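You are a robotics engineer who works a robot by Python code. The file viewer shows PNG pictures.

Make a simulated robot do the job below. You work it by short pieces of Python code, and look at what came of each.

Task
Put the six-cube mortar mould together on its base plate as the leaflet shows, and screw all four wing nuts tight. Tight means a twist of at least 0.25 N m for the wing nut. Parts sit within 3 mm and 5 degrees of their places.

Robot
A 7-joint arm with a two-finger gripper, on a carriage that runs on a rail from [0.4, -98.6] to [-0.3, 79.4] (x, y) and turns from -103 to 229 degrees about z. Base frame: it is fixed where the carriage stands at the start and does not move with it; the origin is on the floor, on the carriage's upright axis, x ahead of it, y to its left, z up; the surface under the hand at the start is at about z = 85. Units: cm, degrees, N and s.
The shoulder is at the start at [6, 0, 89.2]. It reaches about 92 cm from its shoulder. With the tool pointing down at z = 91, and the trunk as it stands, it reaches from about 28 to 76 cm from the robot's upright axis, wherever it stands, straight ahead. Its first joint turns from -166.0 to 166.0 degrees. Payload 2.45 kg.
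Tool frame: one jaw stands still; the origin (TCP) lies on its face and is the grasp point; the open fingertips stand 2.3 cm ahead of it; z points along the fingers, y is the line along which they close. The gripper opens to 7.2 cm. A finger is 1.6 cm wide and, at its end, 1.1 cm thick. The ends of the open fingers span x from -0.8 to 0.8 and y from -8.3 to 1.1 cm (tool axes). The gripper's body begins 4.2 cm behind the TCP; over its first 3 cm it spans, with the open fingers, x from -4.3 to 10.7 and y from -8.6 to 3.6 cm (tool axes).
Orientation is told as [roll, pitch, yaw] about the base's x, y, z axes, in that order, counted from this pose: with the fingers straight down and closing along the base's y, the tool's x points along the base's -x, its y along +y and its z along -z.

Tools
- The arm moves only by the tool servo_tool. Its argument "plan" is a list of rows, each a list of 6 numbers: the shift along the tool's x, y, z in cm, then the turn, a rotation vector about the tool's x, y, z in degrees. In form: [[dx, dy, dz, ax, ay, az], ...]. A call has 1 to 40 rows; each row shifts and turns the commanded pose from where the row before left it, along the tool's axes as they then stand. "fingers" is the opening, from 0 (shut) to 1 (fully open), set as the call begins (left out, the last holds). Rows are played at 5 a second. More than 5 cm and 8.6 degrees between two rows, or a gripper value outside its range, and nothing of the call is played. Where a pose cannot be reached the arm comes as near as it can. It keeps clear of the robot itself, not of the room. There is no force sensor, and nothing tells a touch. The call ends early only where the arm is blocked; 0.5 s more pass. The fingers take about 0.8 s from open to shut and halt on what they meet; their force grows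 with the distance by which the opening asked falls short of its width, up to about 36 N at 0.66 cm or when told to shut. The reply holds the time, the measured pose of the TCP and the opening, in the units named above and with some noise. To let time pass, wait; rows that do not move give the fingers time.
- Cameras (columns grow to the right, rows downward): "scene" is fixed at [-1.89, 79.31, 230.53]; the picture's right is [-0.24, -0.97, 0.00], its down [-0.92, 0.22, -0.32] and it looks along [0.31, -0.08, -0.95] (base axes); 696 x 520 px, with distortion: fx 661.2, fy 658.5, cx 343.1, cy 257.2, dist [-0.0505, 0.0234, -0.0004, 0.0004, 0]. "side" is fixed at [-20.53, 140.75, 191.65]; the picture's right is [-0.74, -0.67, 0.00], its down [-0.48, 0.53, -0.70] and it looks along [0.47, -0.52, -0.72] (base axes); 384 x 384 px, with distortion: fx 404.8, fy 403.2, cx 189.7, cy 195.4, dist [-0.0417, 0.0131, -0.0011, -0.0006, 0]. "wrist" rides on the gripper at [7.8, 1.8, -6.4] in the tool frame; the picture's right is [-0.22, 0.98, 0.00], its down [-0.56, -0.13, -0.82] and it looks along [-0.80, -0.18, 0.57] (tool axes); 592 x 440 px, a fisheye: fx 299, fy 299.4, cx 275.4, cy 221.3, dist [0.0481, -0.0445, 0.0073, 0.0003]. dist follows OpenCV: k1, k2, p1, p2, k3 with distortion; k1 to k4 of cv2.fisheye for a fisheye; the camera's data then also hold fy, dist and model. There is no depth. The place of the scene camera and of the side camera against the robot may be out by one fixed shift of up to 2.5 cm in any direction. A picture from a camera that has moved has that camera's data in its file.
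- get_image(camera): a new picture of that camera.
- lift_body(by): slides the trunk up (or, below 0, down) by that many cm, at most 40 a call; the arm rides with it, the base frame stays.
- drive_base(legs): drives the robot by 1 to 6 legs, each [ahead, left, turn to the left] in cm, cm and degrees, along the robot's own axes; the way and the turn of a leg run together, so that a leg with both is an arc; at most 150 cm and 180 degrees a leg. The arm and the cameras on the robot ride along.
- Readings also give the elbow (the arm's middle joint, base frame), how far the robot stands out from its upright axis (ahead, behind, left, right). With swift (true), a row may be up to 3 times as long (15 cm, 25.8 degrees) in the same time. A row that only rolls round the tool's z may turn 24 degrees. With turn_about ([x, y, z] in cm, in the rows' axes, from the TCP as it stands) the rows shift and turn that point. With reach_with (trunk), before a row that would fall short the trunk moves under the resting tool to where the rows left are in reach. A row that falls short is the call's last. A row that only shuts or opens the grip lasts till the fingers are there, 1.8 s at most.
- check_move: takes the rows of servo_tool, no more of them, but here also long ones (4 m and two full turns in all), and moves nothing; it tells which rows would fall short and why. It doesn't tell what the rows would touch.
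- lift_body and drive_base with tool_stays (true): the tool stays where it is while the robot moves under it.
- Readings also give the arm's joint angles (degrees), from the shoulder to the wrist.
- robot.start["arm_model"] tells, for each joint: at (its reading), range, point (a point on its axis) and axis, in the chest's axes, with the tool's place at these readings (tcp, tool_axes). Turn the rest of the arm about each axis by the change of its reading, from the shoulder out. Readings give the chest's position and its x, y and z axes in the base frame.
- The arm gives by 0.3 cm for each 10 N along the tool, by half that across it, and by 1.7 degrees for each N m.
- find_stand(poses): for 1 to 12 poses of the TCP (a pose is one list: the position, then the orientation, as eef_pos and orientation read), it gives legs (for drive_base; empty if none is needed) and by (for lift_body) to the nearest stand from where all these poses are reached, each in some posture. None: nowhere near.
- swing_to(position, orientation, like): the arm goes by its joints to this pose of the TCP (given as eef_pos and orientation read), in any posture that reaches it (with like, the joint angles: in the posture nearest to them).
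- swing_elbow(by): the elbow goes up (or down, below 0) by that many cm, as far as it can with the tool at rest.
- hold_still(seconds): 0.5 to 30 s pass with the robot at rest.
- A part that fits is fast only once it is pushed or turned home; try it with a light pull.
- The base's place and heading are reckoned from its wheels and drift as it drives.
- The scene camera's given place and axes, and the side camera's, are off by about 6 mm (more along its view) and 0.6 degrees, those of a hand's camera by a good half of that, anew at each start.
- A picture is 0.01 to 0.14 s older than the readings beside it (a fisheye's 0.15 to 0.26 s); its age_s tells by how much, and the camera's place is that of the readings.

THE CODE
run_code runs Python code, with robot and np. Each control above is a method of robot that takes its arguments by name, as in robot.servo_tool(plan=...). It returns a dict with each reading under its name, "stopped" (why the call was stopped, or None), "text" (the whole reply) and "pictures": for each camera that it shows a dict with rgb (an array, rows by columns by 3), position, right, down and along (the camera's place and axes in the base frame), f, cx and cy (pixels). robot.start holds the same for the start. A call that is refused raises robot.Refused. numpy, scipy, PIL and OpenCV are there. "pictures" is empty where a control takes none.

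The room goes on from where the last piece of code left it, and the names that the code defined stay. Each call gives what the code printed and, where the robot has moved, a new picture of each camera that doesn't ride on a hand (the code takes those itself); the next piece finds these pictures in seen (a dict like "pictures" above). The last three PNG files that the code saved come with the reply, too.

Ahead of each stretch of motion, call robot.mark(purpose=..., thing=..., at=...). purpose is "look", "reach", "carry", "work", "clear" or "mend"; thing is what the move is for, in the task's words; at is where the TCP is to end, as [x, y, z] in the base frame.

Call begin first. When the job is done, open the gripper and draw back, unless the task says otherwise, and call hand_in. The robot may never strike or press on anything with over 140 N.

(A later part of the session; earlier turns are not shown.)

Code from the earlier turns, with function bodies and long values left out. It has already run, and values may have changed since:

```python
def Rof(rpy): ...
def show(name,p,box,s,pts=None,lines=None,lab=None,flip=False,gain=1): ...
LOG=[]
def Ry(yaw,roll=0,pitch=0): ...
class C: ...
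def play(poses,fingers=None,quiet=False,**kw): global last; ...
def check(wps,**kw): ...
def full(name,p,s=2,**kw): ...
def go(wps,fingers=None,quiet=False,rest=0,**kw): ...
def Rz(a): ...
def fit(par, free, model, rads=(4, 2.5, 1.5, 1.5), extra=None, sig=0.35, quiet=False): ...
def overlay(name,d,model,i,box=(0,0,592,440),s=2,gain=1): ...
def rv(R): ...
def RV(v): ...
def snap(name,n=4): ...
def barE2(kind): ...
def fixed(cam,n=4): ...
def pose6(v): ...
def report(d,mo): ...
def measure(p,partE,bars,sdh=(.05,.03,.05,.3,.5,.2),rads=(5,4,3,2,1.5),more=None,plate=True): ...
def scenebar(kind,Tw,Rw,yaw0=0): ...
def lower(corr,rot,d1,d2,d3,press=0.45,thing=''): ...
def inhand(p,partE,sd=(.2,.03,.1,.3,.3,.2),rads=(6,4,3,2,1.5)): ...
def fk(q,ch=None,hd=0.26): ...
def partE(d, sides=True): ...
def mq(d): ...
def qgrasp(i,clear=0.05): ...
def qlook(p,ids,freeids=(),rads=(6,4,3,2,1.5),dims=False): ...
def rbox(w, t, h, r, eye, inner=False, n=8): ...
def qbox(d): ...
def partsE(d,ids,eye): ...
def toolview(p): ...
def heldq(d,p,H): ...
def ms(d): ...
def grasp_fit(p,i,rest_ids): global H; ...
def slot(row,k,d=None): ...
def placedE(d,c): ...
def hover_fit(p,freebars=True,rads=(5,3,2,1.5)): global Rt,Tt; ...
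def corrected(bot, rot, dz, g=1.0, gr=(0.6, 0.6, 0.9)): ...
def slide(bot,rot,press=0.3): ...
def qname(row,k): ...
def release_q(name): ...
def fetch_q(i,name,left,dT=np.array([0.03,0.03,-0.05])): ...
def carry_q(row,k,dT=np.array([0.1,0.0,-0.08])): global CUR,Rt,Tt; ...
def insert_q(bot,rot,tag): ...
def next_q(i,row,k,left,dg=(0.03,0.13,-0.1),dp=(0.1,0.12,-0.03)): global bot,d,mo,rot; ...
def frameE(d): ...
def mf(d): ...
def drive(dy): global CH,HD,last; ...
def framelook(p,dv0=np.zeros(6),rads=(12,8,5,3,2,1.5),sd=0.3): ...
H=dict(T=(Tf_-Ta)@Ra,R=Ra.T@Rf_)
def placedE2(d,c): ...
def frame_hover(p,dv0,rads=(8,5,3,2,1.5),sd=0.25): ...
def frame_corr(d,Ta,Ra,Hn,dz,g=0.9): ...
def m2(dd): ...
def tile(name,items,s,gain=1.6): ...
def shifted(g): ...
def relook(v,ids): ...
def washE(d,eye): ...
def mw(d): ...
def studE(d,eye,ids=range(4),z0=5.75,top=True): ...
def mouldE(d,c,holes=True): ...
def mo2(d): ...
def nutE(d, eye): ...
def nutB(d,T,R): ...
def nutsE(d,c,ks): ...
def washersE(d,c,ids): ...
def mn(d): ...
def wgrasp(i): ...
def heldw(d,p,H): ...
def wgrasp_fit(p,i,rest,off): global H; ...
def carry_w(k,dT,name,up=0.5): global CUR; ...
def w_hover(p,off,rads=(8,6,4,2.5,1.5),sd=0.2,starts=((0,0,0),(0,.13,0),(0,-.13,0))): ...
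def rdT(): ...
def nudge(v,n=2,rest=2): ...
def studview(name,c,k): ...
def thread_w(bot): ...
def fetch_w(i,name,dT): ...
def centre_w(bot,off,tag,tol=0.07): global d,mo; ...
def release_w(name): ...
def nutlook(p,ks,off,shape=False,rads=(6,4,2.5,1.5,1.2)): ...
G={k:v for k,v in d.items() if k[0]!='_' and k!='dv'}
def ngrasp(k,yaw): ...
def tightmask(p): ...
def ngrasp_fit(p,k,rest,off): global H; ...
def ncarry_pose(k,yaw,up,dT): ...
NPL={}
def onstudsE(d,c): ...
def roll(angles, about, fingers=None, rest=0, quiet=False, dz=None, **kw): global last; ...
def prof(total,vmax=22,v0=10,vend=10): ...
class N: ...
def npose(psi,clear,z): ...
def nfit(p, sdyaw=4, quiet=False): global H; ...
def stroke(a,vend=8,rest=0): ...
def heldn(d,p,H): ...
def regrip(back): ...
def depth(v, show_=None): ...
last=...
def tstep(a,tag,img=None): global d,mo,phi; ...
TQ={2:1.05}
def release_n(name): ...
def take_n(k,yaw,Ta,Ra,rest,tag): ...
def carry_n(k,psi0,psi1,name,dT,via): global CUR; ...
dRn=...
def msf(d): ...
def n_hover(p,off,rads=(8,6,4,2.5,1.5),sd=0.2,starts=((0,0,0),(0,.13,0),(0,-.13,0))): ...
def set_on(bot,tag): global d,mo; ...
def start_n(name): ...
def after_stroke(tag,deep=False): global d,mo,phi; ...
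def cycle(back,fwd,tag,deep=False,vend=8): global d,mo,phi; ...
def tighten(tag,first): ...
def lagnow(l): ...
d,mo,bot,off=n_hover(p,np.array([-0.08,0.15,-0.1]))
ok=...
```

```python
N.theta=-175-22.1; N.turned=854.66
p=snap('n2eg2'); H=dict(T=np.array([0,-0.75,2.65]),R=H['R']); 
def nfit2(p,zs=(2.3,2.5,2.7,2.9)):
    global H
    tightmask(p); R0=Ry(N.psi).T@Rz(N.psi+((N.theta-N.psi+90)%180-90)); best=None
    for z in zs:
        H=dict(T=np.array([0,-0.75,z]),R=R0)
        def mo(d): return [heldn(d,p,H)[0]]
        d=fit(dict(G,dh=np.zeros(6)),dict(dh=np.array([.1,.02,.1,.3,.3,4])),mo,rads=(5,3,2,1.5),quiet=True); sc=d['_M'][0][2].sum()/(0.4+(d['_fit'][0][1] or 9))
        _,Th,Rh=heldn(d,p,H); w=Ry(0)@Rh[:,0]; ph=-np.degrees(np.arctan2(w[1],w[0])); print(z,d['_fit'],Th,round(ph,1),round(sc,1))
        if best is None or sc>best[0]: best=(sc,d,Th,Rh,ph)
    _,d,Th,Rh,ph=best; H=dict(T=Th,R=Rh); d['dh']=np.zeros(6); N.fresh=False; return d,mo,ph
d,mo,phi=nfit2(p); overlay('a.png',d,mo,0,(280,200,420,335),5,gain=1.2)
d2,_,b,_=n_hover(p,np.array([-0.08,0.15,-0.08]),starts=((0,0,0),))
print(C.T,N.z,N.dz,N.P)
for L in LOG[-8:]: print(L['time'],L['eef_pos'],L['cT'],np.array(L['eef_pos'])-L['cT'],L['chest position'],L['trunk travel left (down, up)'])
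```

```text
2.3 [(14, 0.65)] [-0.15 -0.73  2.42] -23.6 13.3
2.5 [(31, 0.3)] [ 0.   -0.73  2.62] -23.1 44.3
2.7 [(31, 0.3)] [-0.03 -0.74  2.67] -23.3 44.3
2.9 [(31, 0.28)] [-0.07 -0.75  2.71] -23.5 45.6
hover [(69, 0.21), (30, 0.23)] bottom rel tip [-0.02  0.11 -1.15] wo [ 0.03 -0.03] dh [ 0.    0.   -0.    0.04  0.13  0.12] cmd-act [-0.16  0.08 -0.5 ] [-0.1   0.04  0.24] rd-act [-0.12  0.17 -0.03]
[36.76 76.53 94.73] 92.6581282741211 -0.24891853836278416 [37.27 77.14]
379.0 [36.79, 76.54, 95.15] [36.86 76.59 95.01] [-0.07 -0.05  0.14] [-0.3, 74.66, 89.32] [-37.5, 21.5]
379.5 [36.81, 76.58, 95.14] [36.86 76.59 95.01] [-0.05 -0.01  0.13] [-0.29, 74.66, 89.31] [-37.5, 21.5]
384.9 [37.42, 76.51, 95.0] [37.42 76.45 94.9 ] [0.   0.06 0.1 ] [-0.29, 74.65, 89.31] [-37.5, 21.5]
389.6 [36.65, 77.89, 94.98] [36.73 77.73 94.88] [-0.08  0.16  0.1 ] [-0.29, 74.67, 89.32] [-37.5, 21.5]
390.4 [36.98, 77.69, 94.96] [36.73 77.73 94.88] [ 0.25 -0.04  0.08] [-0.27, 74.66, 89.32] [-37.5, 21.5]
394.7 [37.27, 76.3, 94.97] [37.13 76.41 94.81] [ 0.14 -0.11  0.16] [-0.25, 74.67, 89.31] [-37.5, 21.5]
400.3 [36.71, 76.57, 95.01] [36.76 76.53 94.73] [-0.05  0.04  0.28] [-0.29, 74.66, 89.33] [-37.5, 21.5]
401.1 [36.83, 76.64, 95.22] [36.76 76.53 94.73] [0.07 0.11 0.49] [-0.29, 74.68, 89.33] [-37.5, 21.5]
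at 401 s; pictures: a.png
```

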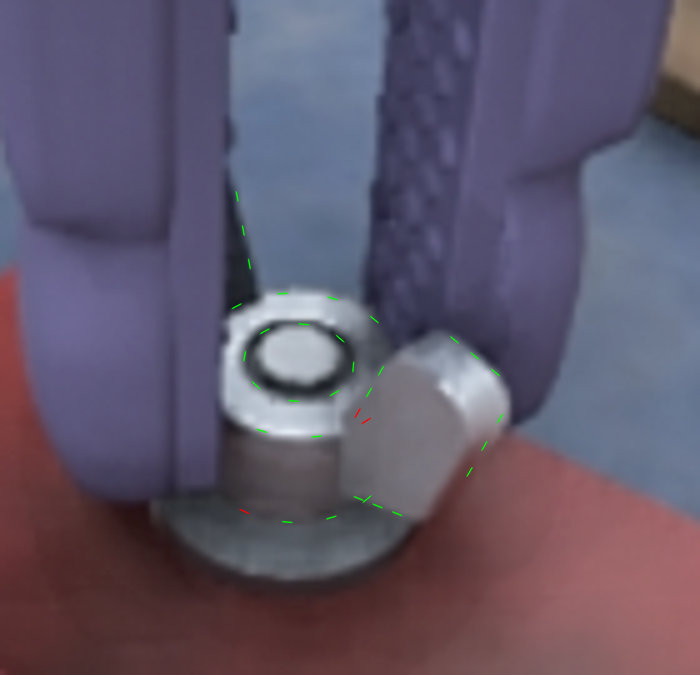

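```python
H=dict(T=np.array([-0.03,-0.74,2.65]),R=H['R']); phi=-23.3; N.theta=N.psi-phi
N.dz-=0.8*(H['T'][2]-2.34)
def nfit(p,sdyaw=4,quiet=False):
    global H
    tightmask(p); R0=Ry(N.psi).T@Rz(N.psi+((N.theta-N.psi+90)%180-90)); best=None; T0=H['T'].copy()
    def mo(d): return [heldn(d,p,H)[0]]
    cand=[(np.array([0,-0.745,z]),a) for z in(2.32,2.55,2.15) for a in(0,-6,6)] if N.fresh else [(T0,a) for a in(0,-6,6,-14,-24,-36)]
    for T,a0 in cand:
        H=dict(T=T,R=R0)
        d=fit(dict(G,dh=np.array([0,0,0,0,0,a0*1.])),dict(dh=np.array([.1 if N.fresh else .03,.02,.1 if N.fresh else .03,.3,.3,sdyaw])),mo,rads=(5,3,2,1.5),quiet=True); sc=d['_M'][0][2].sum()/(0.4+(d['_fit'][0][1] or 9))
        if best is None or sc>best[0]*1.05: best=(sc,d,heldn(d,p,H)[1:])
    d=best[1]; Th,Rh=best[2]; H=dict(T=Th,R=Rh); w=Ry(0)@Rh[:,0]; phi=-np.degrees(np.arctan2(w[1],w[0])); N.fresh=False
    print('nut',d['_fit'],'H',Th,'phi',round(phi,1),'expected',round(-((N.theta-N.psi+90)%180-90),1)); d['dh']=np.zeros(6); return d,mo,phi
stroke(315,rest=2); ok=after_stroke('n2e',True)
print(ok,N.psi,N.turned); overlay('a.png',d,mo,0,(280,200,420,335),5,gain=1.2)
```

```text
t 406.4 pos [37.28, 76.39, 94.97] rpy [0.3, -0.3, -175.1] gap 1.37 err [-0.03  0.01  0.35] [ 0.02  0.27 -0.2 ] q [-38.3, -0.4, -35.7, 127.6, -17.4, 61.9, 162.2]
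nut [(27, 0.47)] H [-0.03 -0.73  2.65] phi -24.2 expected -23.3
hover [(135, 0.21), (25, 0.42)] bottom rel tip [-0.03  0.05 -1.19] wo [ 0.05 -0.02] dh [-0.    0.   -0.01  0.03 -0.25  0.11] cmd-act [-0.14  0.1  -0.51] [-0.09 -0.23  0.1 ] rd-act [-0.17  0.11 -0.13]
depth -1.19 expected -1.13
>> turned 1169 slip 0.9
True -175 1168.7867763378201
at 406 s; pictures: scene, side, a.png
```

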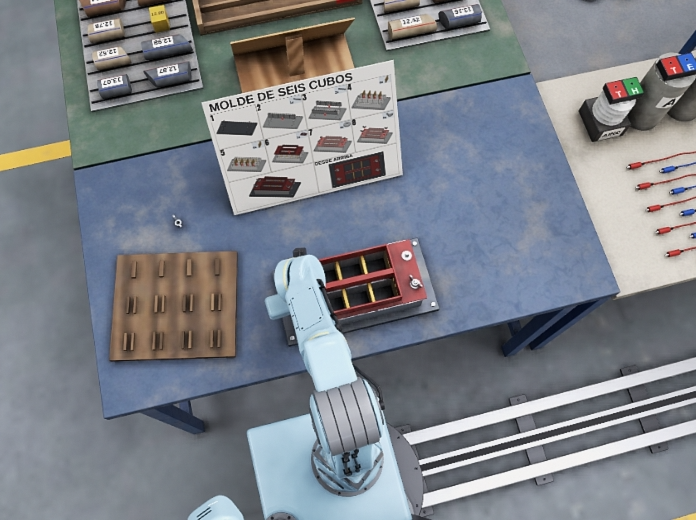

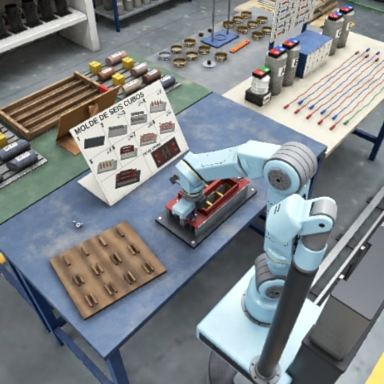

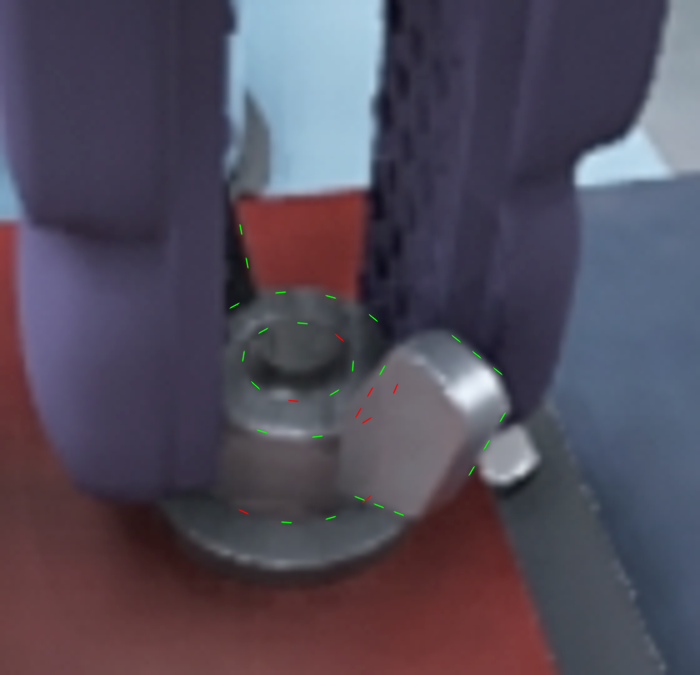

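```python
ok=cycle(180,170,'n2f',deep=True)
print(ok,N.psi,N.turned); overlay('a.png',d,mo,0,(280,200,420,335),5,gain=1.2)
```

```text
t 412.0 pos [37.11, 77.8, 94.5] rpy [-0.2, -0.1, 5.0] gap 1.4 err [-0.09 -0.13  0.13] [ 0.16 -0.12 -0.1 ] q [-40.8, -0.2, -35.8, 128.2, -16.6, 60.6, -15.4] rows 1
nut [(28, 0.27)] H [-0.03 -0.73  2.17] phi -23.2 expected -24.2
t 415.1 pos [37.5, 76.45, 94.57] rpy [0.3, -0.4, -164.7] gap 1.35 err [-0.01 -0.06  0.25] [-0.04  0.31  0.2 ] q [-36.8, 0.4, -34.4, 127.8, -16.6, 61.0, 151.5]
nut [(27, 0.28)] H [-0.04 -0.7   2.18] phi -23.5 expected -23.2
hover [(161, 0.26), (27, 0.23)] bottom rel tip [ 0.04  0.02 -1.16] wo [ 0.07 -0.01] dh [-0.    0.   -0.    0.07 -0.32 -0.01] cmd-act [-0.15  0.2  -0.37] [-0.09 -0.27 -0.61] rd-act [-0.18  0.14 -0.1 ]
depth -1.16 expected -1.19
>> turned 1339 slip 0.3
True -165 1339.4709177679865
at 415 s; pictures: scene, side, a.png
```

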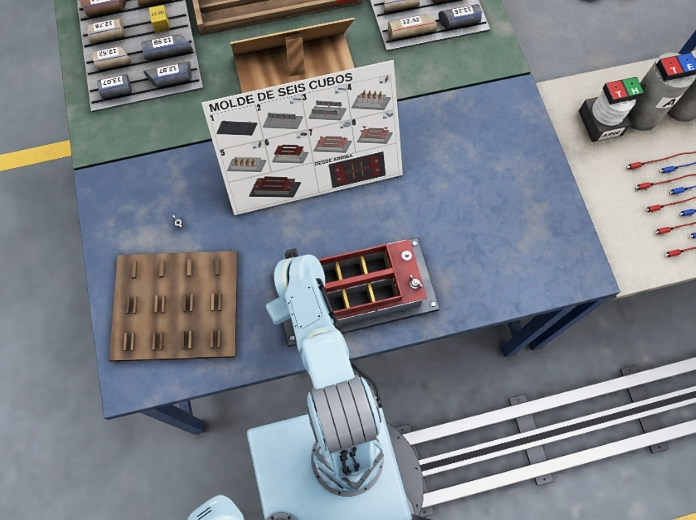

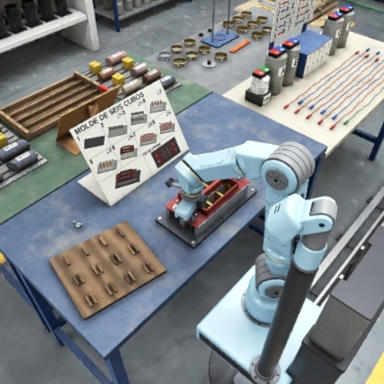

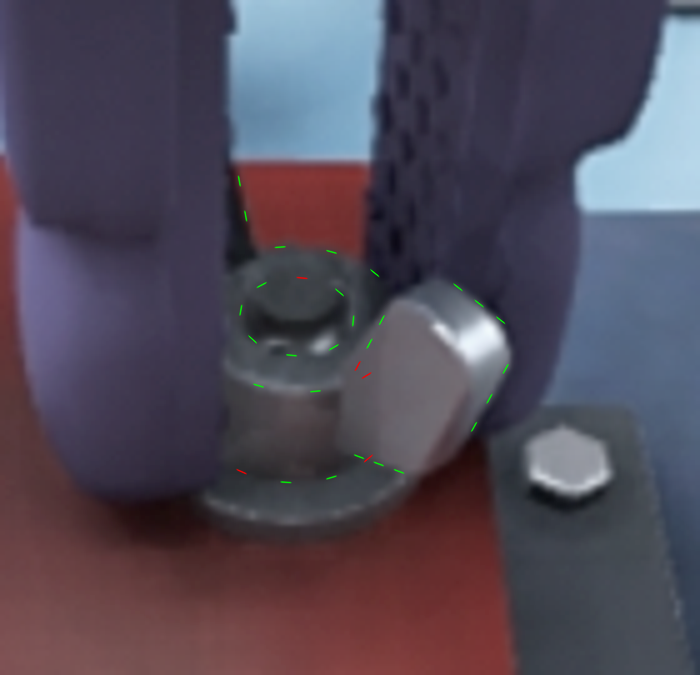

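```python
ok=cycle(180,88,'n2i',deep=True)
print(ok,N.psi,N.turned, 'lag',rv(Rof(last['orientation'])@C.R.T)[2],rv(fk(last['joint angles'],CH,HD)[1]@C.R.T)[2])
print([round((rv(Rof(L['orientation'])@L['cR'].T)[2]+rv(fk(L['joint angles'],CH,HD)[1]@L['cR'].T)[2])/2,2) for L in LOG[-12:]])
overlay('a.png',d,mo,0,(280,200,420,335),5,gain=1.2)
```

```text
t 420.0 pos [37.13, 77.83, 94.9] rpy [-0.3, 0.0, 15.0] gap 1.39 err [ 0.04 -0.08  0.45] [ 0.06 -0.08 -0.1 ] q [-48.4, -0.5, -43.2, 127.9, -17.3, 61.2, -25.1] rows 1
nut [(26, 0.32)] H [ 0.07 -0.74  2.57] phi -23.6 expected -23.5
t 422.1 pos [37.89, 77.22, 94.94] rpy [-0.2, -0.2, -72.9] gap 1.39 err [-0.05 -0.11  0.52] [ 0.1   0.13 -0.  ] q [-44.9, 1.0, -41.6, 126.7, -16.2, 61.6, 60.1]
nut [(30, 0.41)] H [ 0.06 -0.72  2.58] phi -24.2 expected -23.6
hover [(141, 0.33), (29, 0.44)] bottom rel tip [ 0.01 -0.01 -1.22] wo [ 0.01 -0.01] dh [-0.    0.   -0.    0.03  0.1   0.13] cmd-act [-0.15  0.22 -0.61] [ 0.02 -0.17 -0.17] rd-act [-0.17  0.1  -0.11]
depth -1.22 expected -1.22
>> turned 1427 slip 0.6
True -73 1426.7697664624295 lag -0.0007542814132458689 0.010281889902178093
[np.float64(-0.09), np.float64(-0.12), np.float64(0.06), np.float64(-0.23), np.float64(-0.15), np.float64(-0.21), np.float64(0.0), np.float64(-0.07), np.float64(0.23), np.float64(0.0), np.float64(-0.06), np.float64(0.0)]
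at 422 s; pictures: scene, side, a.png
```

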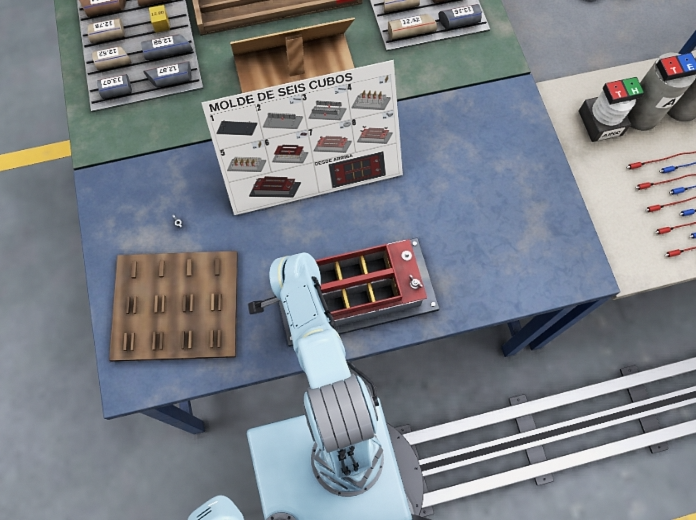

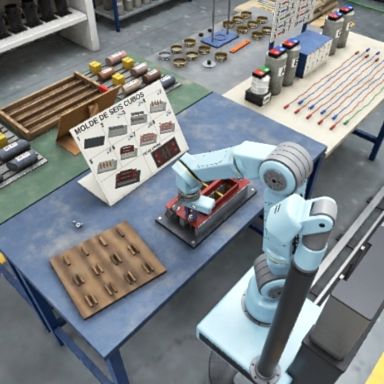

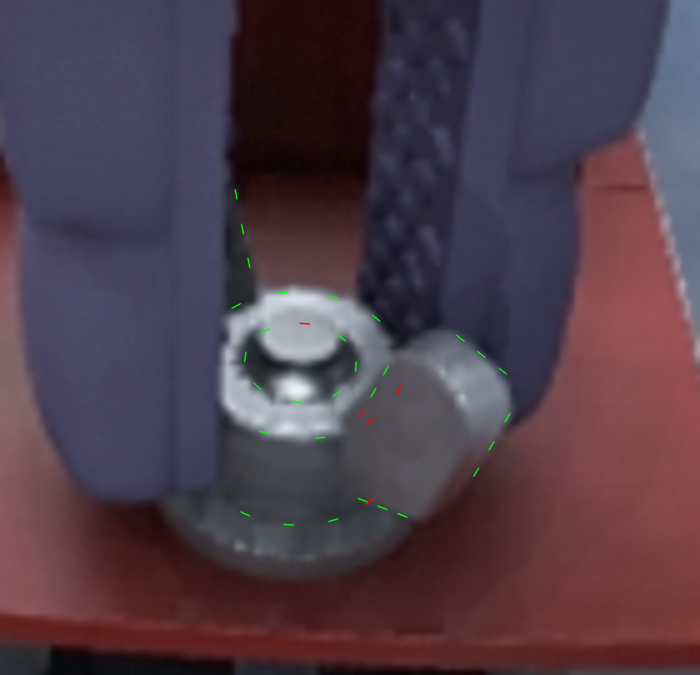

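```python
BASE=-0.05; res=tighten('n2t',[32,14]); print('give',res,'torque ~',res/1.7 if res else None)
```

```text
nut [(26, 0.3)] H [ 0.04 -0.72  2.55] phi -26.4 expected -24.2
>> psi -105 turned 1457 nut moved 29.8 of 32 yaw lag 0.2 by joints 0.16 gap 1.39 err [-0.05 -0.13  0.4 ] j7 91.3
nut [(25, 0.33)] H [ 0.01 -0.73  2.5 ] phi -33.3 expected -26.4
>> psi -119 turned 1464 nut moved 7.1 of 14 yaw lag 0.6 by joints 0.65 gap 1.43 err [ 0.05 -0.04  0.47] j7 104.9
nut [(26, 0.34)] H [ 0.01 -0.72  2.48] phi -34.8 expected -33.3
>> psi -129 turned 1472 nut moved 8.6 of 10 yaw lag 1.0 by joints 0.9 gap 1.43 err [ 0.11 -0.04  0.57] j7 115.0
give 1.0013888763288563 torque ~ 0.5890522801934449
at 426 s; pictures: scene, side, a.png
```

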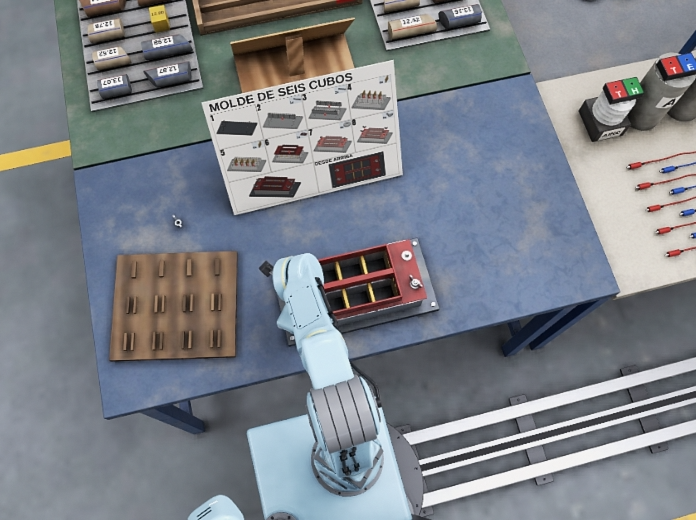

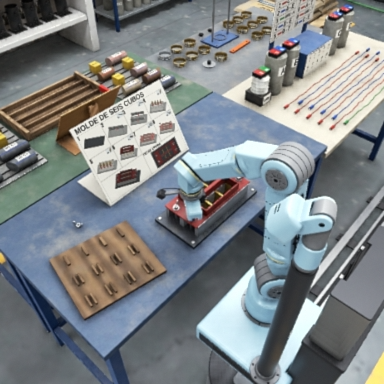

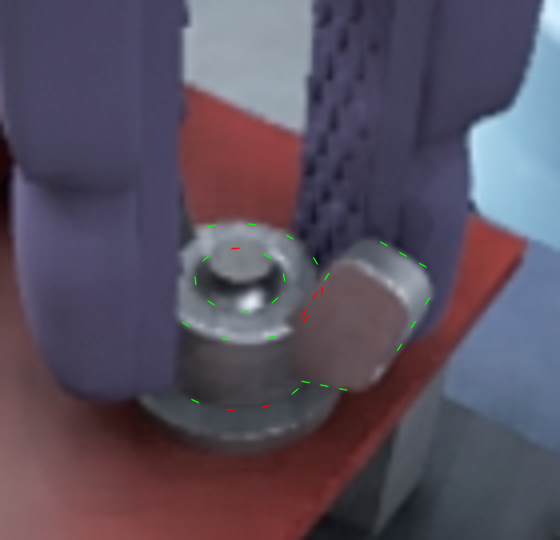

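```python
NPL[3]=N.theta; TQ[3]=res
yaw=G['n1'][2]+22.5; Tg,Rg=ngrasp('n1',yaw); dT=np.array([-0.03,0.36,-0.15])
hov=Tg+dT+Rg[:,1]*0.35+[0,0,2.8]; print(yaw,hov)
ps=release_n('third wing nut'); play(ps,fingers=0.38)
e=rdT()-C.T; print(e); C.T=C.T+[0,0,np.clip(e[2]-0.05,-0.2,0.6)]
wps=[(np.r_[C.T[:2]+[0.6,0.6],99.9],C.R),(np.array([52,89.5,99.8]),dRn@Ry(-35)),(np.array([63.5,99.5,96.0]),dRn@Ry(38)),(hov+[0,0,2.3],dRn@Rg),(hov,dRn@Rg)]
check(wps)
robot.mark(purpose='reach',thing='fourth wing nut',at=(Tg+dT).tolist())
go(wps,blend=1.5,vend=0.5,rest=2,w=8.4)
print(last['elbow'])
p=snap('n1h'); d,mo,Ta,Ra=nutlook(p,['n1'],np.array([-0.05,0.22,-0.03]))
overlay('a.png',d,mo,0,(230,170,430,380),4,gain=1.2); full('b.png',p)
```

```text
45.06859082723879 [ 66.09 102.18  90.25]
t 426.8 pos [37.98, 76.53, 96.86] rpy [0.3, -0.1, -125.9] gap 2.78 err [-0.12  0.06  0.43] [ 0.09 -0.18  0.  ] q [-43.4, -1.0, -40.4, 124.4, -19.1, 66.0, 112.2] rows 4
[-0.09  0.04  0.45]
every row is in reach
t 432.6 pos [66.22, 102.28, 90.34] rpy [-0.1, 0.3, 45.0] gap 2.78 err [0.13 0.1  0.09] [ 0.07  0.14 -0.17] q [-25.0, 51.1, -3.2, 51.1, -25.6, 93.3, -49.7] rows 27
[36.42, 89.45, 111.63]
[(42, 0.22)] tcp [ 66.23 102.04  90.39] [-0.09  0.32 45.11] cmd-act [-0.14  0.15 -0.14] [-0.06 -0.16  0.05] rd-act [-0.05  0.2   0.  ]
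at 433 s; pictures: scene, side, a.png, b.png
```

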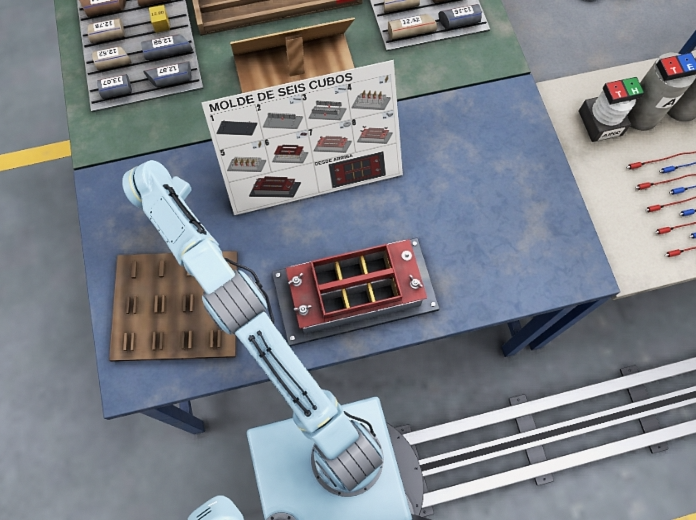

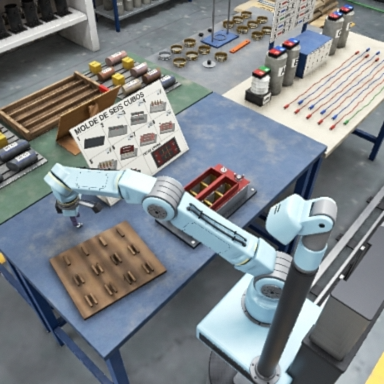

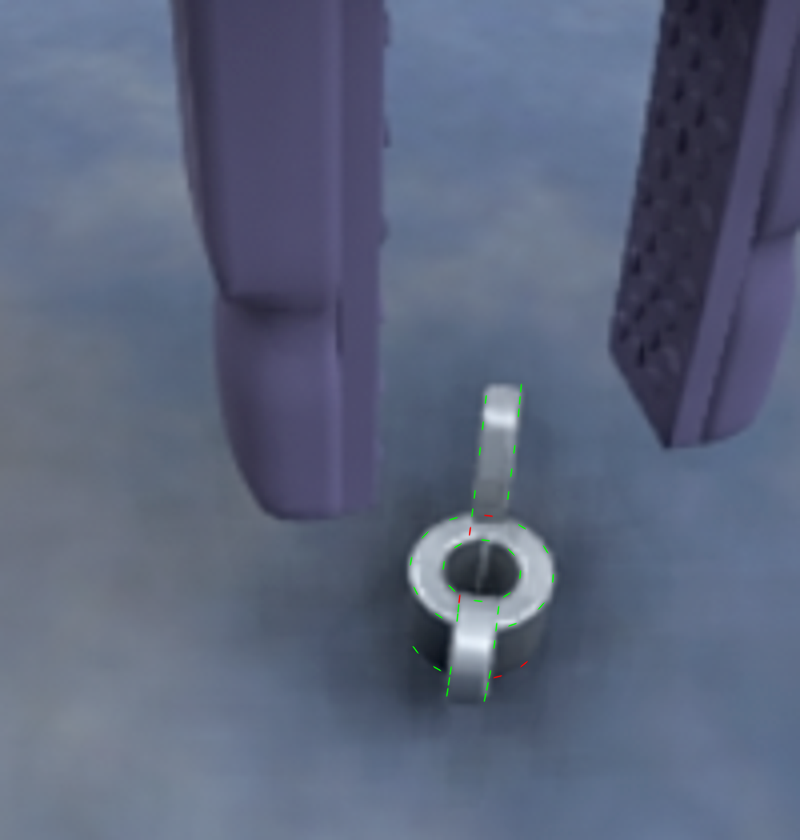

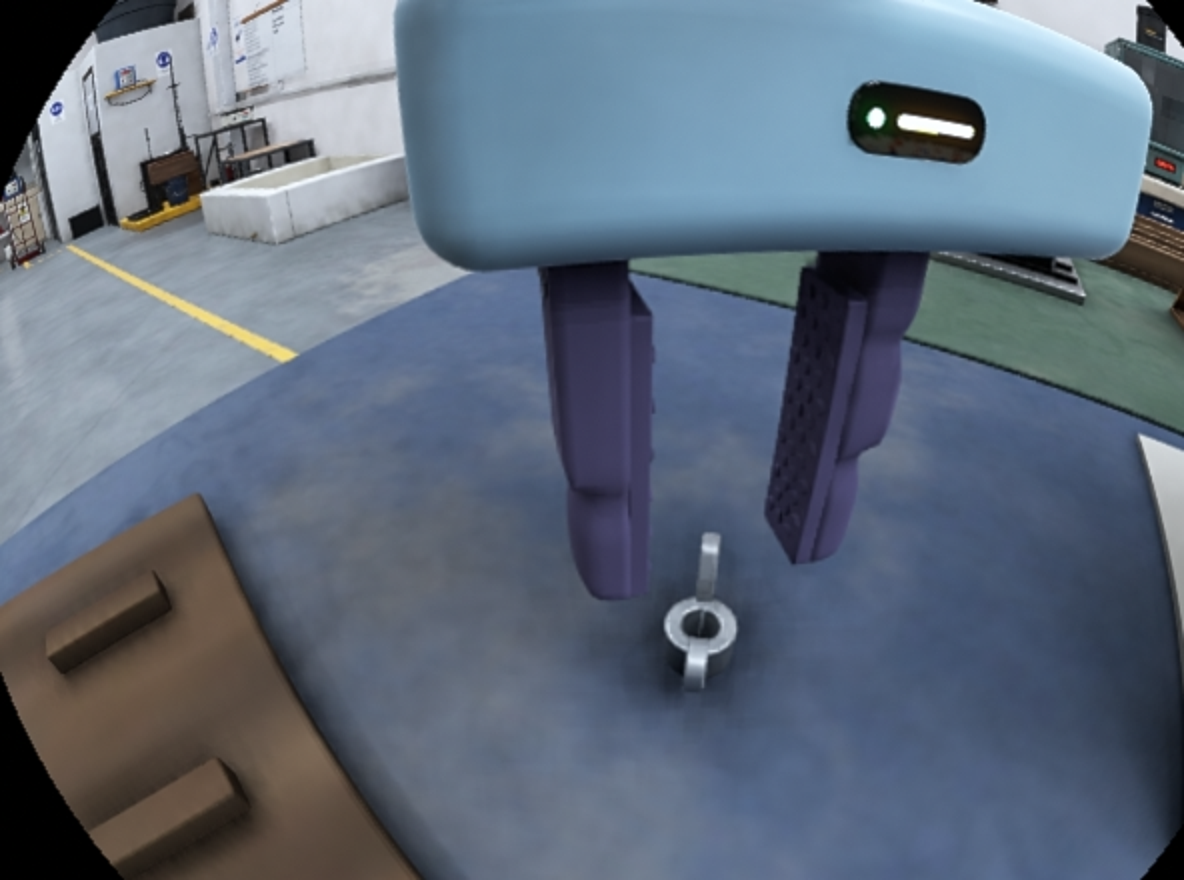

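```python
take_n('n1',yaw,Ta,Ra,[],'n1g')
```

```text
t 433.7 pos [66.26, 101.88, 87.57] rpy [0.1, 0.0, 45.2] gap 2.78 err [0.04 0.16 0.11] [0.11 0.17 0.1 ] q [-24.3, 51.6, -2.4, 55.1, -23.2, 87.1, -47.7] rows 3
t 434.6 pos [66.27, 101.87, 87.56] rpy [0.1, 0.0, 45.2] gap 1.35 err [0.05 0.15 0.1 ] [0.11 0.17 0.1 ] q [-24.3, 51.6, -2.4, 55.2, -23.2, 87.1, -47.7] rows 2
grasp [(36, 0.2)] H [-0.12 -0.7   2.27] [ 0.49 -0.64 -0.33] cmd-act [-0.05  0.17 -0.13] rd-act [-0.03  0.3  -0.03]
phi 22.20582478815446
at 435 s; pictures: scene, side, b.png
```

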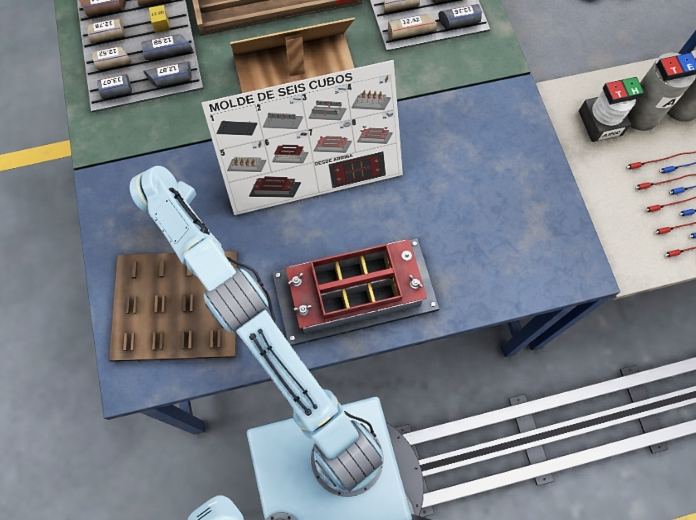

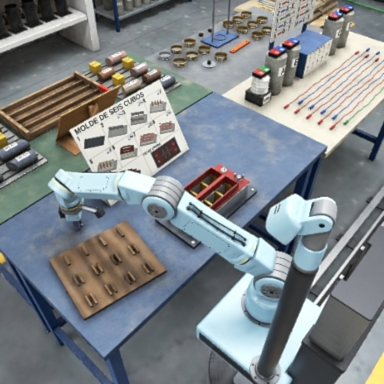

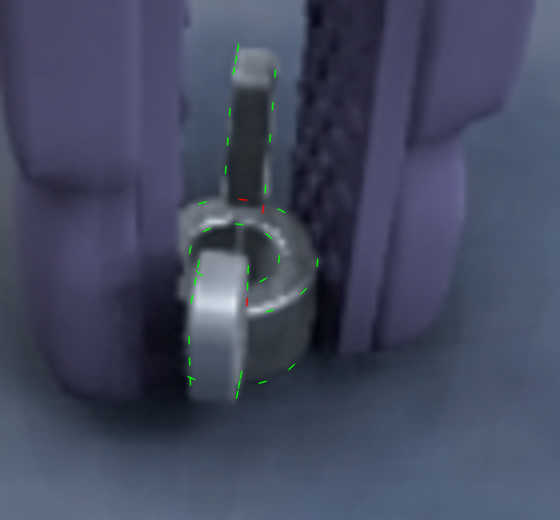

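```python
carry_n(0,yaw,104,'fourth wing nut',(-0.1,0.0,-0.13),[(59,92,98.0),(48.5,63,99.4)])
print(last['elbow'])
p=snap('n1c'); tightmask(p); d,mo,bot,off=n_hover(p,np.array([-0.08,0.13,-0.1]))
overlay('a.png',d,mo,0,(200,150,480,400),3,gain=1.2); show('b.png',p,(280,210,400,335),5,gain=1.2)
```

```text
every row is in reach
t 438.6 pos [43.4, 51.51, 96.01] rpy [0.0, 0.4, 103.9] gap 1.35 err [-0.07  0.01 -0.1 ] [-0.04 -0.1  -0.2 ] q [28.0, 15.2, -5.2, 105.4, -17.9, 69.5, -156.0] rows 19
[18.45, 67.7, 127.45]
hover [(188, 0.34), (36, 0.37)] bottom rel tip [-0.26 -0.12  0.24] wo [-0.02  0.02] dh [ 0.   -0.    0.   -0.09 -0.12  0.53] cmd-act [ 0.16  0.09 -0.07] [0.27 0.16 0.33] rd-act [ 0.08  0.1  -0.16]
at 439 s; pictures: scene, side, a.png, b.png
```

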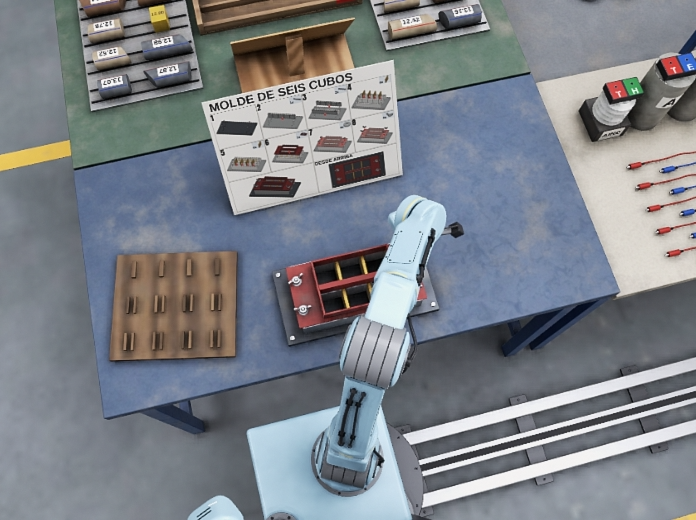

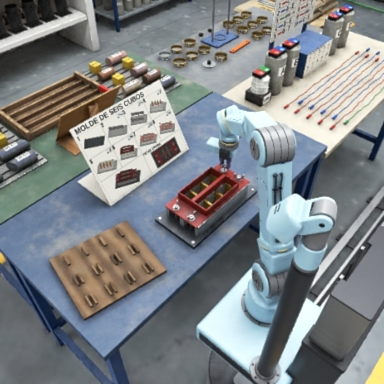

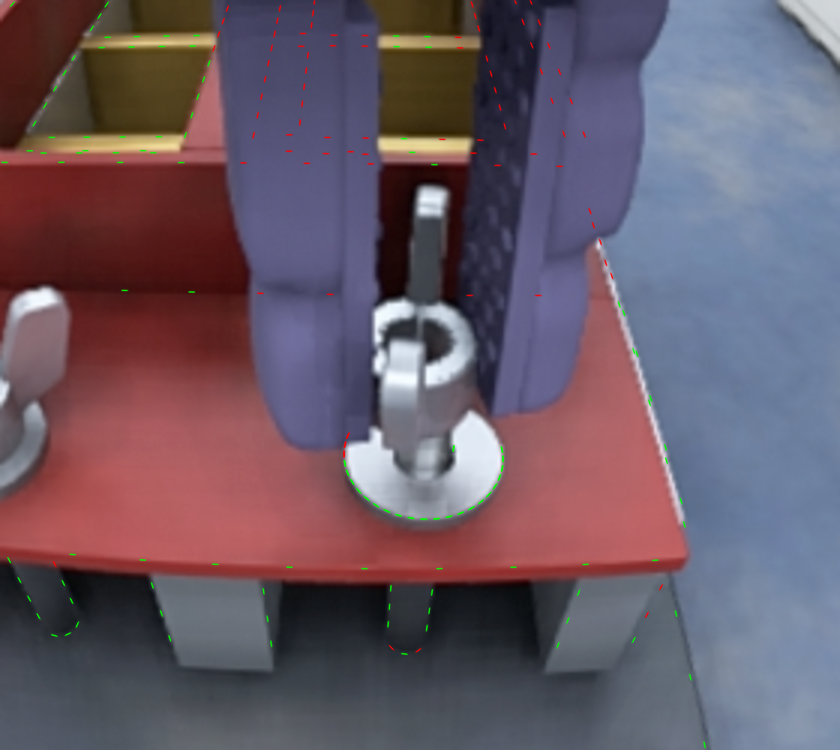

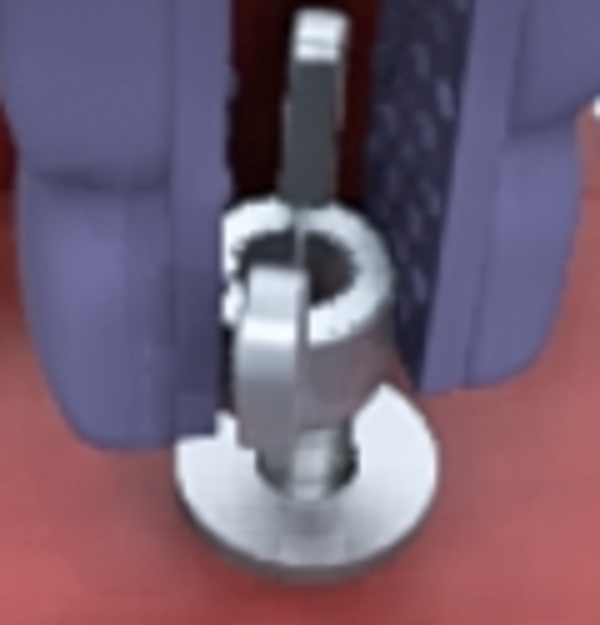

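```python
nudge(np.array([-bot[0],-bot[1]+0.02,-0.05]))
p=snap('n1c2'); tightmask(p); d,mo,bot,off=n_hover(p,np.array([0.05,0.1,-0.13]))
show('b.png',p,(280,210,400,335),5,gain=1.2)
if np.hypot(*bot[:2])<0.12: bot=set_on(bot,'n1s')
print(bot)
```

```text
t 439.4 pos [43.71, 51.67, 95.96] rpy [0.0, 0.4, 103.9] gap 1.35 err [-0.01  0.03 -0.1 ] [-0.04 -0.1  -0.2 ] q [27.7, 15.5, -5.1, 105.1, -17.9, 69.4, -155.5] rows 4
hover [(196, 0.34), (37, 0.32)] bottom rel tip [0.15 0.05 0.18] wo [-0.  0.] dh [-0.   -0.   -0.   -0.13 -0.13  0.55] cmd-act [ 0.01  0.06 -0.06] [0.31 0.11 0.36] rd-act [-0.    0.08 -0.16]
[0.15 0.05 0.18]
at 439 s; pictures: scene, side, b.png
```

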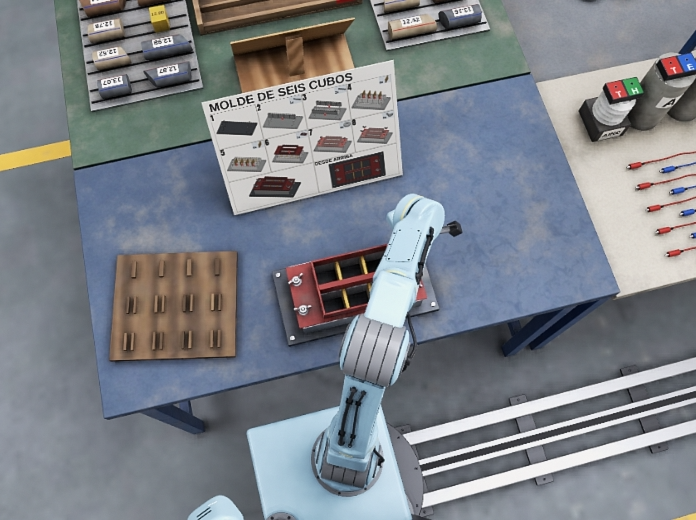

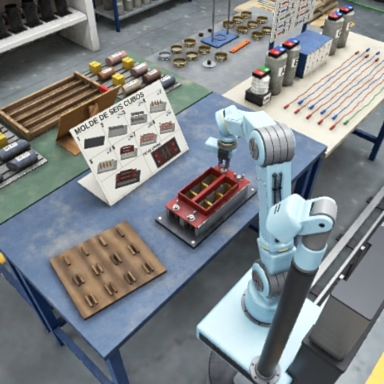

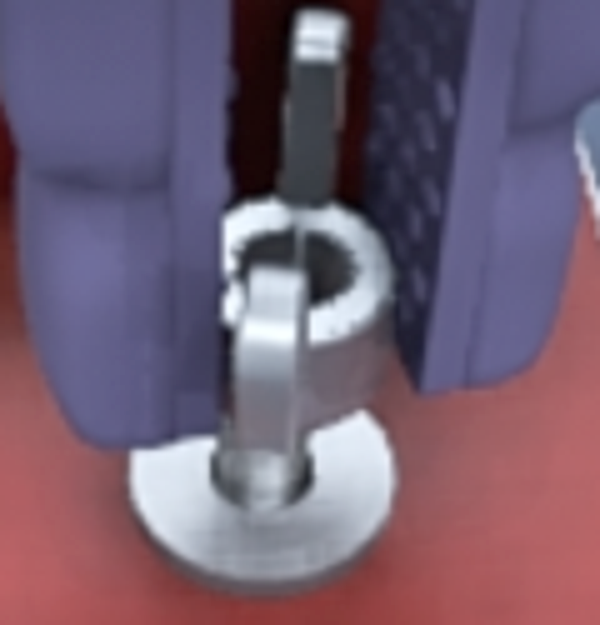

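```python
nudge(np.array([-0.11,-0.03,0.0]),n=1,rest=2)
p=snap('n1c3'); tightmask(p); d,mo,bot,off=n_hover(p,np.array([0.03,0.1,-0.14]))
show('b.png',p,(280,210,400,335),5,gain=1.2)
if np.hypot(*bot[:2])<0.12: bot=set_on(bot*[0.6,0.6,1],'n1s')
print(bot)
```

```text
t 440.1 pos [43.52, 51.75, 95.95] rpy [0.0, 0.4, 103.9] gap 1.35 err [-0.09  0.14 -0.11] [-0.04 -0.1  -0.2 ] q [27.7, 15.4, -5.1, 105.2, -18.0, 69.5, -155.5] rows 3
hover [(195, 0.32), (37, 0.41)] bottom rel tip [0.09 0.11 0.19] wo [0.   0.01] dh [ 0.   -0.   -0.   -0.08 -0.09  0.55] cmd-act [-0.04 -0.03 -0.07] [0.26 0.12 0.35] rd-act [-0.09  0.08 -0.17]
[0.09 0.11 0.19]
at 440 s; pictures: scene, side, b.png
```

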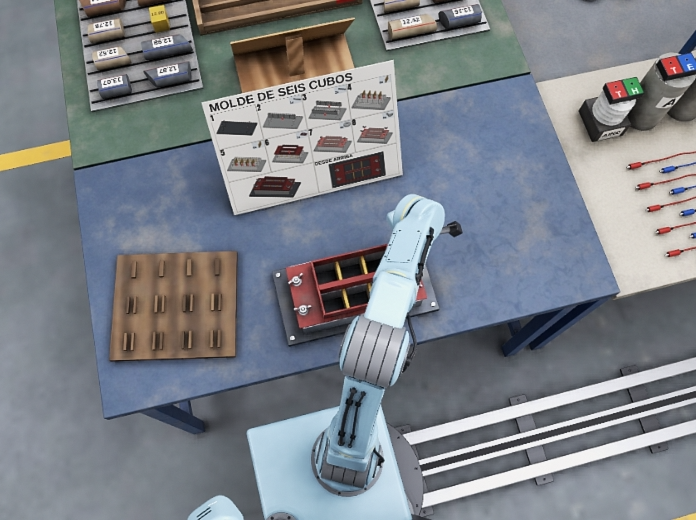

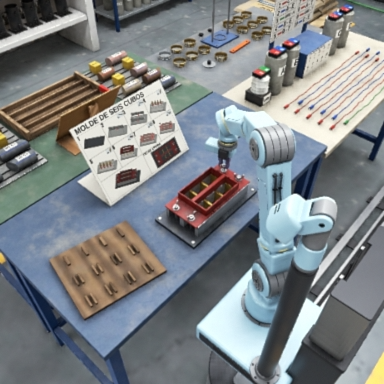

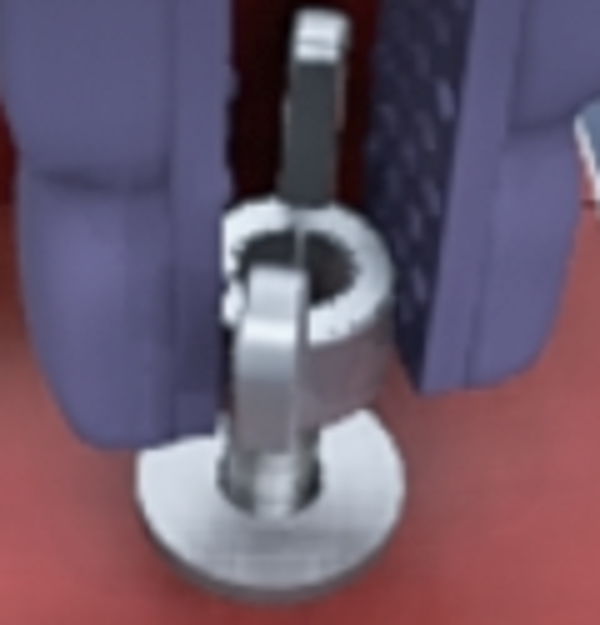

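```python
bot=set_on(bot,'n1s'); print(bot)
```

```text
t 442.0 pos [43.67, 51.73, 95.12] rpy [-0.1, 0.4, 103.9] gap 1.35 err [0.14 0.21 0.17] [-0.01 -0.19 -0.2 ] q [28.0, 15.9, -5.0, 106.1, -17.2, 67.8, -155.3] rows 9
hover [(153, 0.27), (38, 0.35)] bottom rel tip [-0.    0.05 -0.7 ] wo [-0.02 -0.01] dh [-0.   -0.   -0.   -0.2  -0.08  0.65] cmd-act [-0.02 -0.06 -0.29] [0.14 0.18 0.31] rd-act [ 0.07  0.1  -0.11]
[-0.    0.05 -0.7 ]
at 442 s; pictures: scene, side, a.png
```

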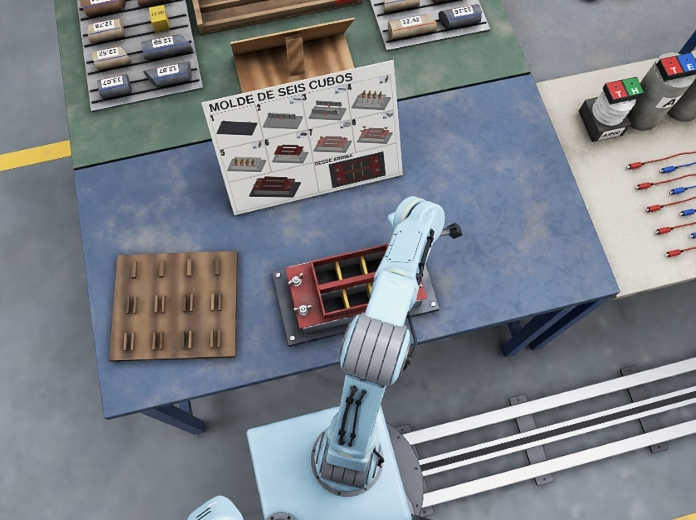

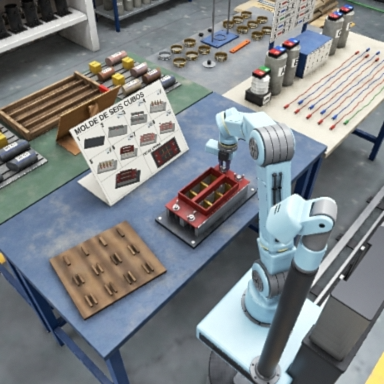

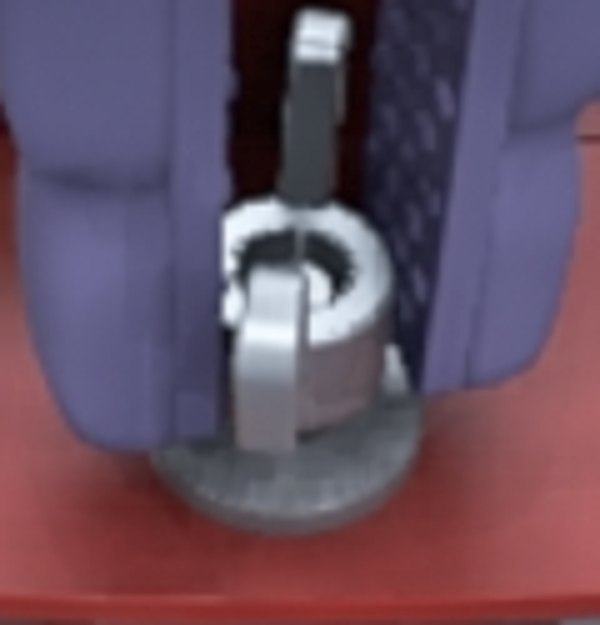

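```python
start_n('fourth wing nut'); print(N.theta,N.P,N.dz)
stroke(313,rest=2); ok=after_stroke('n1a',True); print(ok,last['elbow'])
overlay('a.png',d,mo,0,(280,200,420,335),5,gain=1.2)
```

```text
81.79417521184554 [44.19 51.79] -0.1007234219609785
t 447.3 pos [44.0, 51.27, 95.14] rpy [0.0, 0.0, 151.0] gap 1.39 err [0.05 0.14 0.3 ] [ 0.35  0.   -0.1 ] q [-20.3, 39.9, -81.1, 105.1, 16.3, 86.6, 111.5]
nut [(35, 0.4)] H [-0.11 -0.7   2.27] phi 22.5 expected 22.2
hover [(227, 0.34), (36, 0.37)] bottom rel tip [-0.04  0.01 -0.84] wo [-0.02 -0.02] dh [-0.    0.   -0.    0.01 -0.43  0.01] cmd-act [-0.01  0.01 -0.26] [-0.41 -0.04 -0.79] rd-act [ 0.01  0.13 -0.04]
depth -0.84 expected -0.83
>> turned 313 slip -0.3
True [32.06, 80.64, 120.02]
at 447 s; pictures: scene, side, a.png
```

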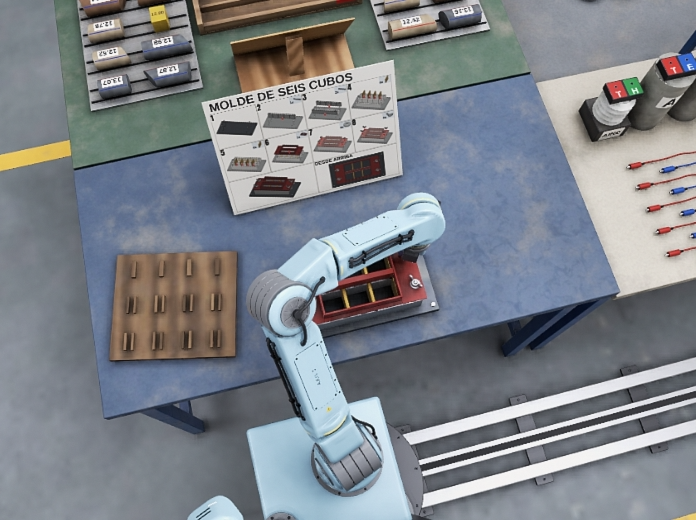

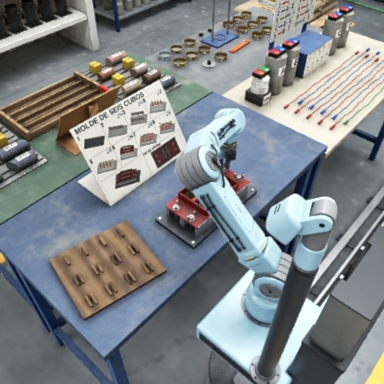

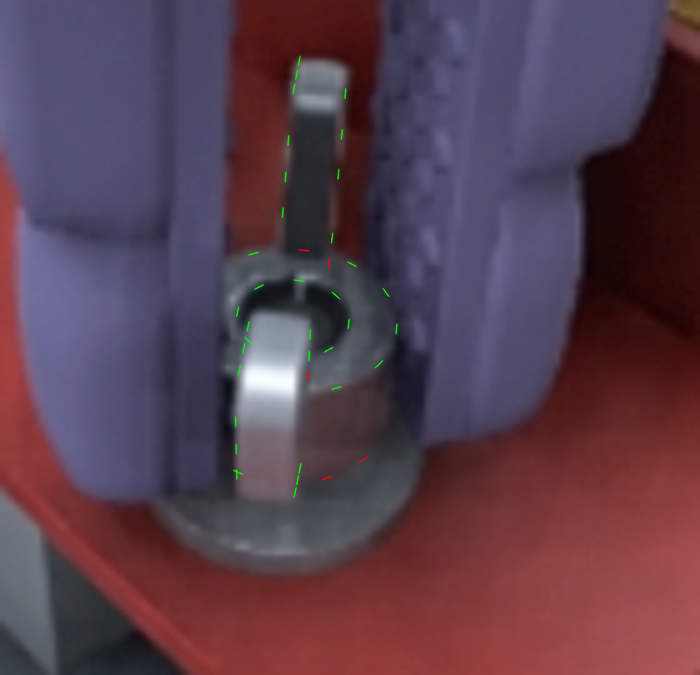

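```python
ok=cycle(315,315,'n1b')
if ok: ok=cycle(225,225,'n1d',deep=True)
print(ok,N.psi,N.turned,last['elbow']); overlay('a.png',d,mo,0,(280,200,420,335),5,gain=1.2)
```

```text
t 453.2 pos [43.49, 51.73, 95.11] rpy [0.0, -0.1, 106.1] gap 1.39 err [0.07 0.16 0.04] [ 0.45  0.03 -0.  ] q [25.6, 16.0, -8.2, 105.9, -16.1, 68.5, -159.1] rows 1
nut [(30, 0.45)] H [-0.07 -0.73  2.34] phi -21.7 expected -22.5
t 458.4 pos [43.83, 51.41, 94.99] rpy [0.0, -0.1, 150.9] gap 1.36 err [0.02 0.25 0.03] [ 0.4   0.09 -0.2 ] q [-21.1, 43.2, -85.2, 105.2, 18.0, 90.3, 107.2]
nut [(29, 0.25)] H [-0.07 -0.7   2.35] phi -22.9 expected -21.7
>> turned 628 slip 1.2
t 463.8 pos [44.03, 52.6, 95.1] rpy [-0.1, 0.0, 16.1] gap 1.39 err [ 0.08 -0.    0.15] [ 0.25 -0.03  0.  ] q [10.2, 17.1, -25.5, 106.4, -10.5, 68.5, -73.3] rows 1
nut [(40, 0.38)] H [-0.07 -0.72  2.42] phi 22.2 expected 22.1
t 467.7 pos [43.77, 51.39, 94.95] rpy [0.4, 0.0, 150.9] gap 1.37 err [-0.17  0.12  0.07] [ 0.    0.19 -0.2 ] q [-21.5, 45.2, -87.3, 105.2, 19.0, 92.1, 104.8]
nut [(35, 0.38)] H [-0.07 -0.7   2.42] phi 22.3 expected 22.2
hover [(216, 0.37), (35, 0.41)] bottom rel tip [-0.05  0.02 -1.01] wo [-0.02 -0.03] dh [-0.    0.   -0.    0.05 -0.4  -0.07] cmd-act [ 0.03  0.1  -0.2 ] [ 0.06 -0.15 -0.49] rd-act [-0.08  0.18 -0.09]
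depth -1.01 expected -1.02
>> turned 853 slip -0.1
True -209 853.0479998639748 [33.99, 82.22, 117.33]
at 468 s; pictures: scene, side, a.png
```

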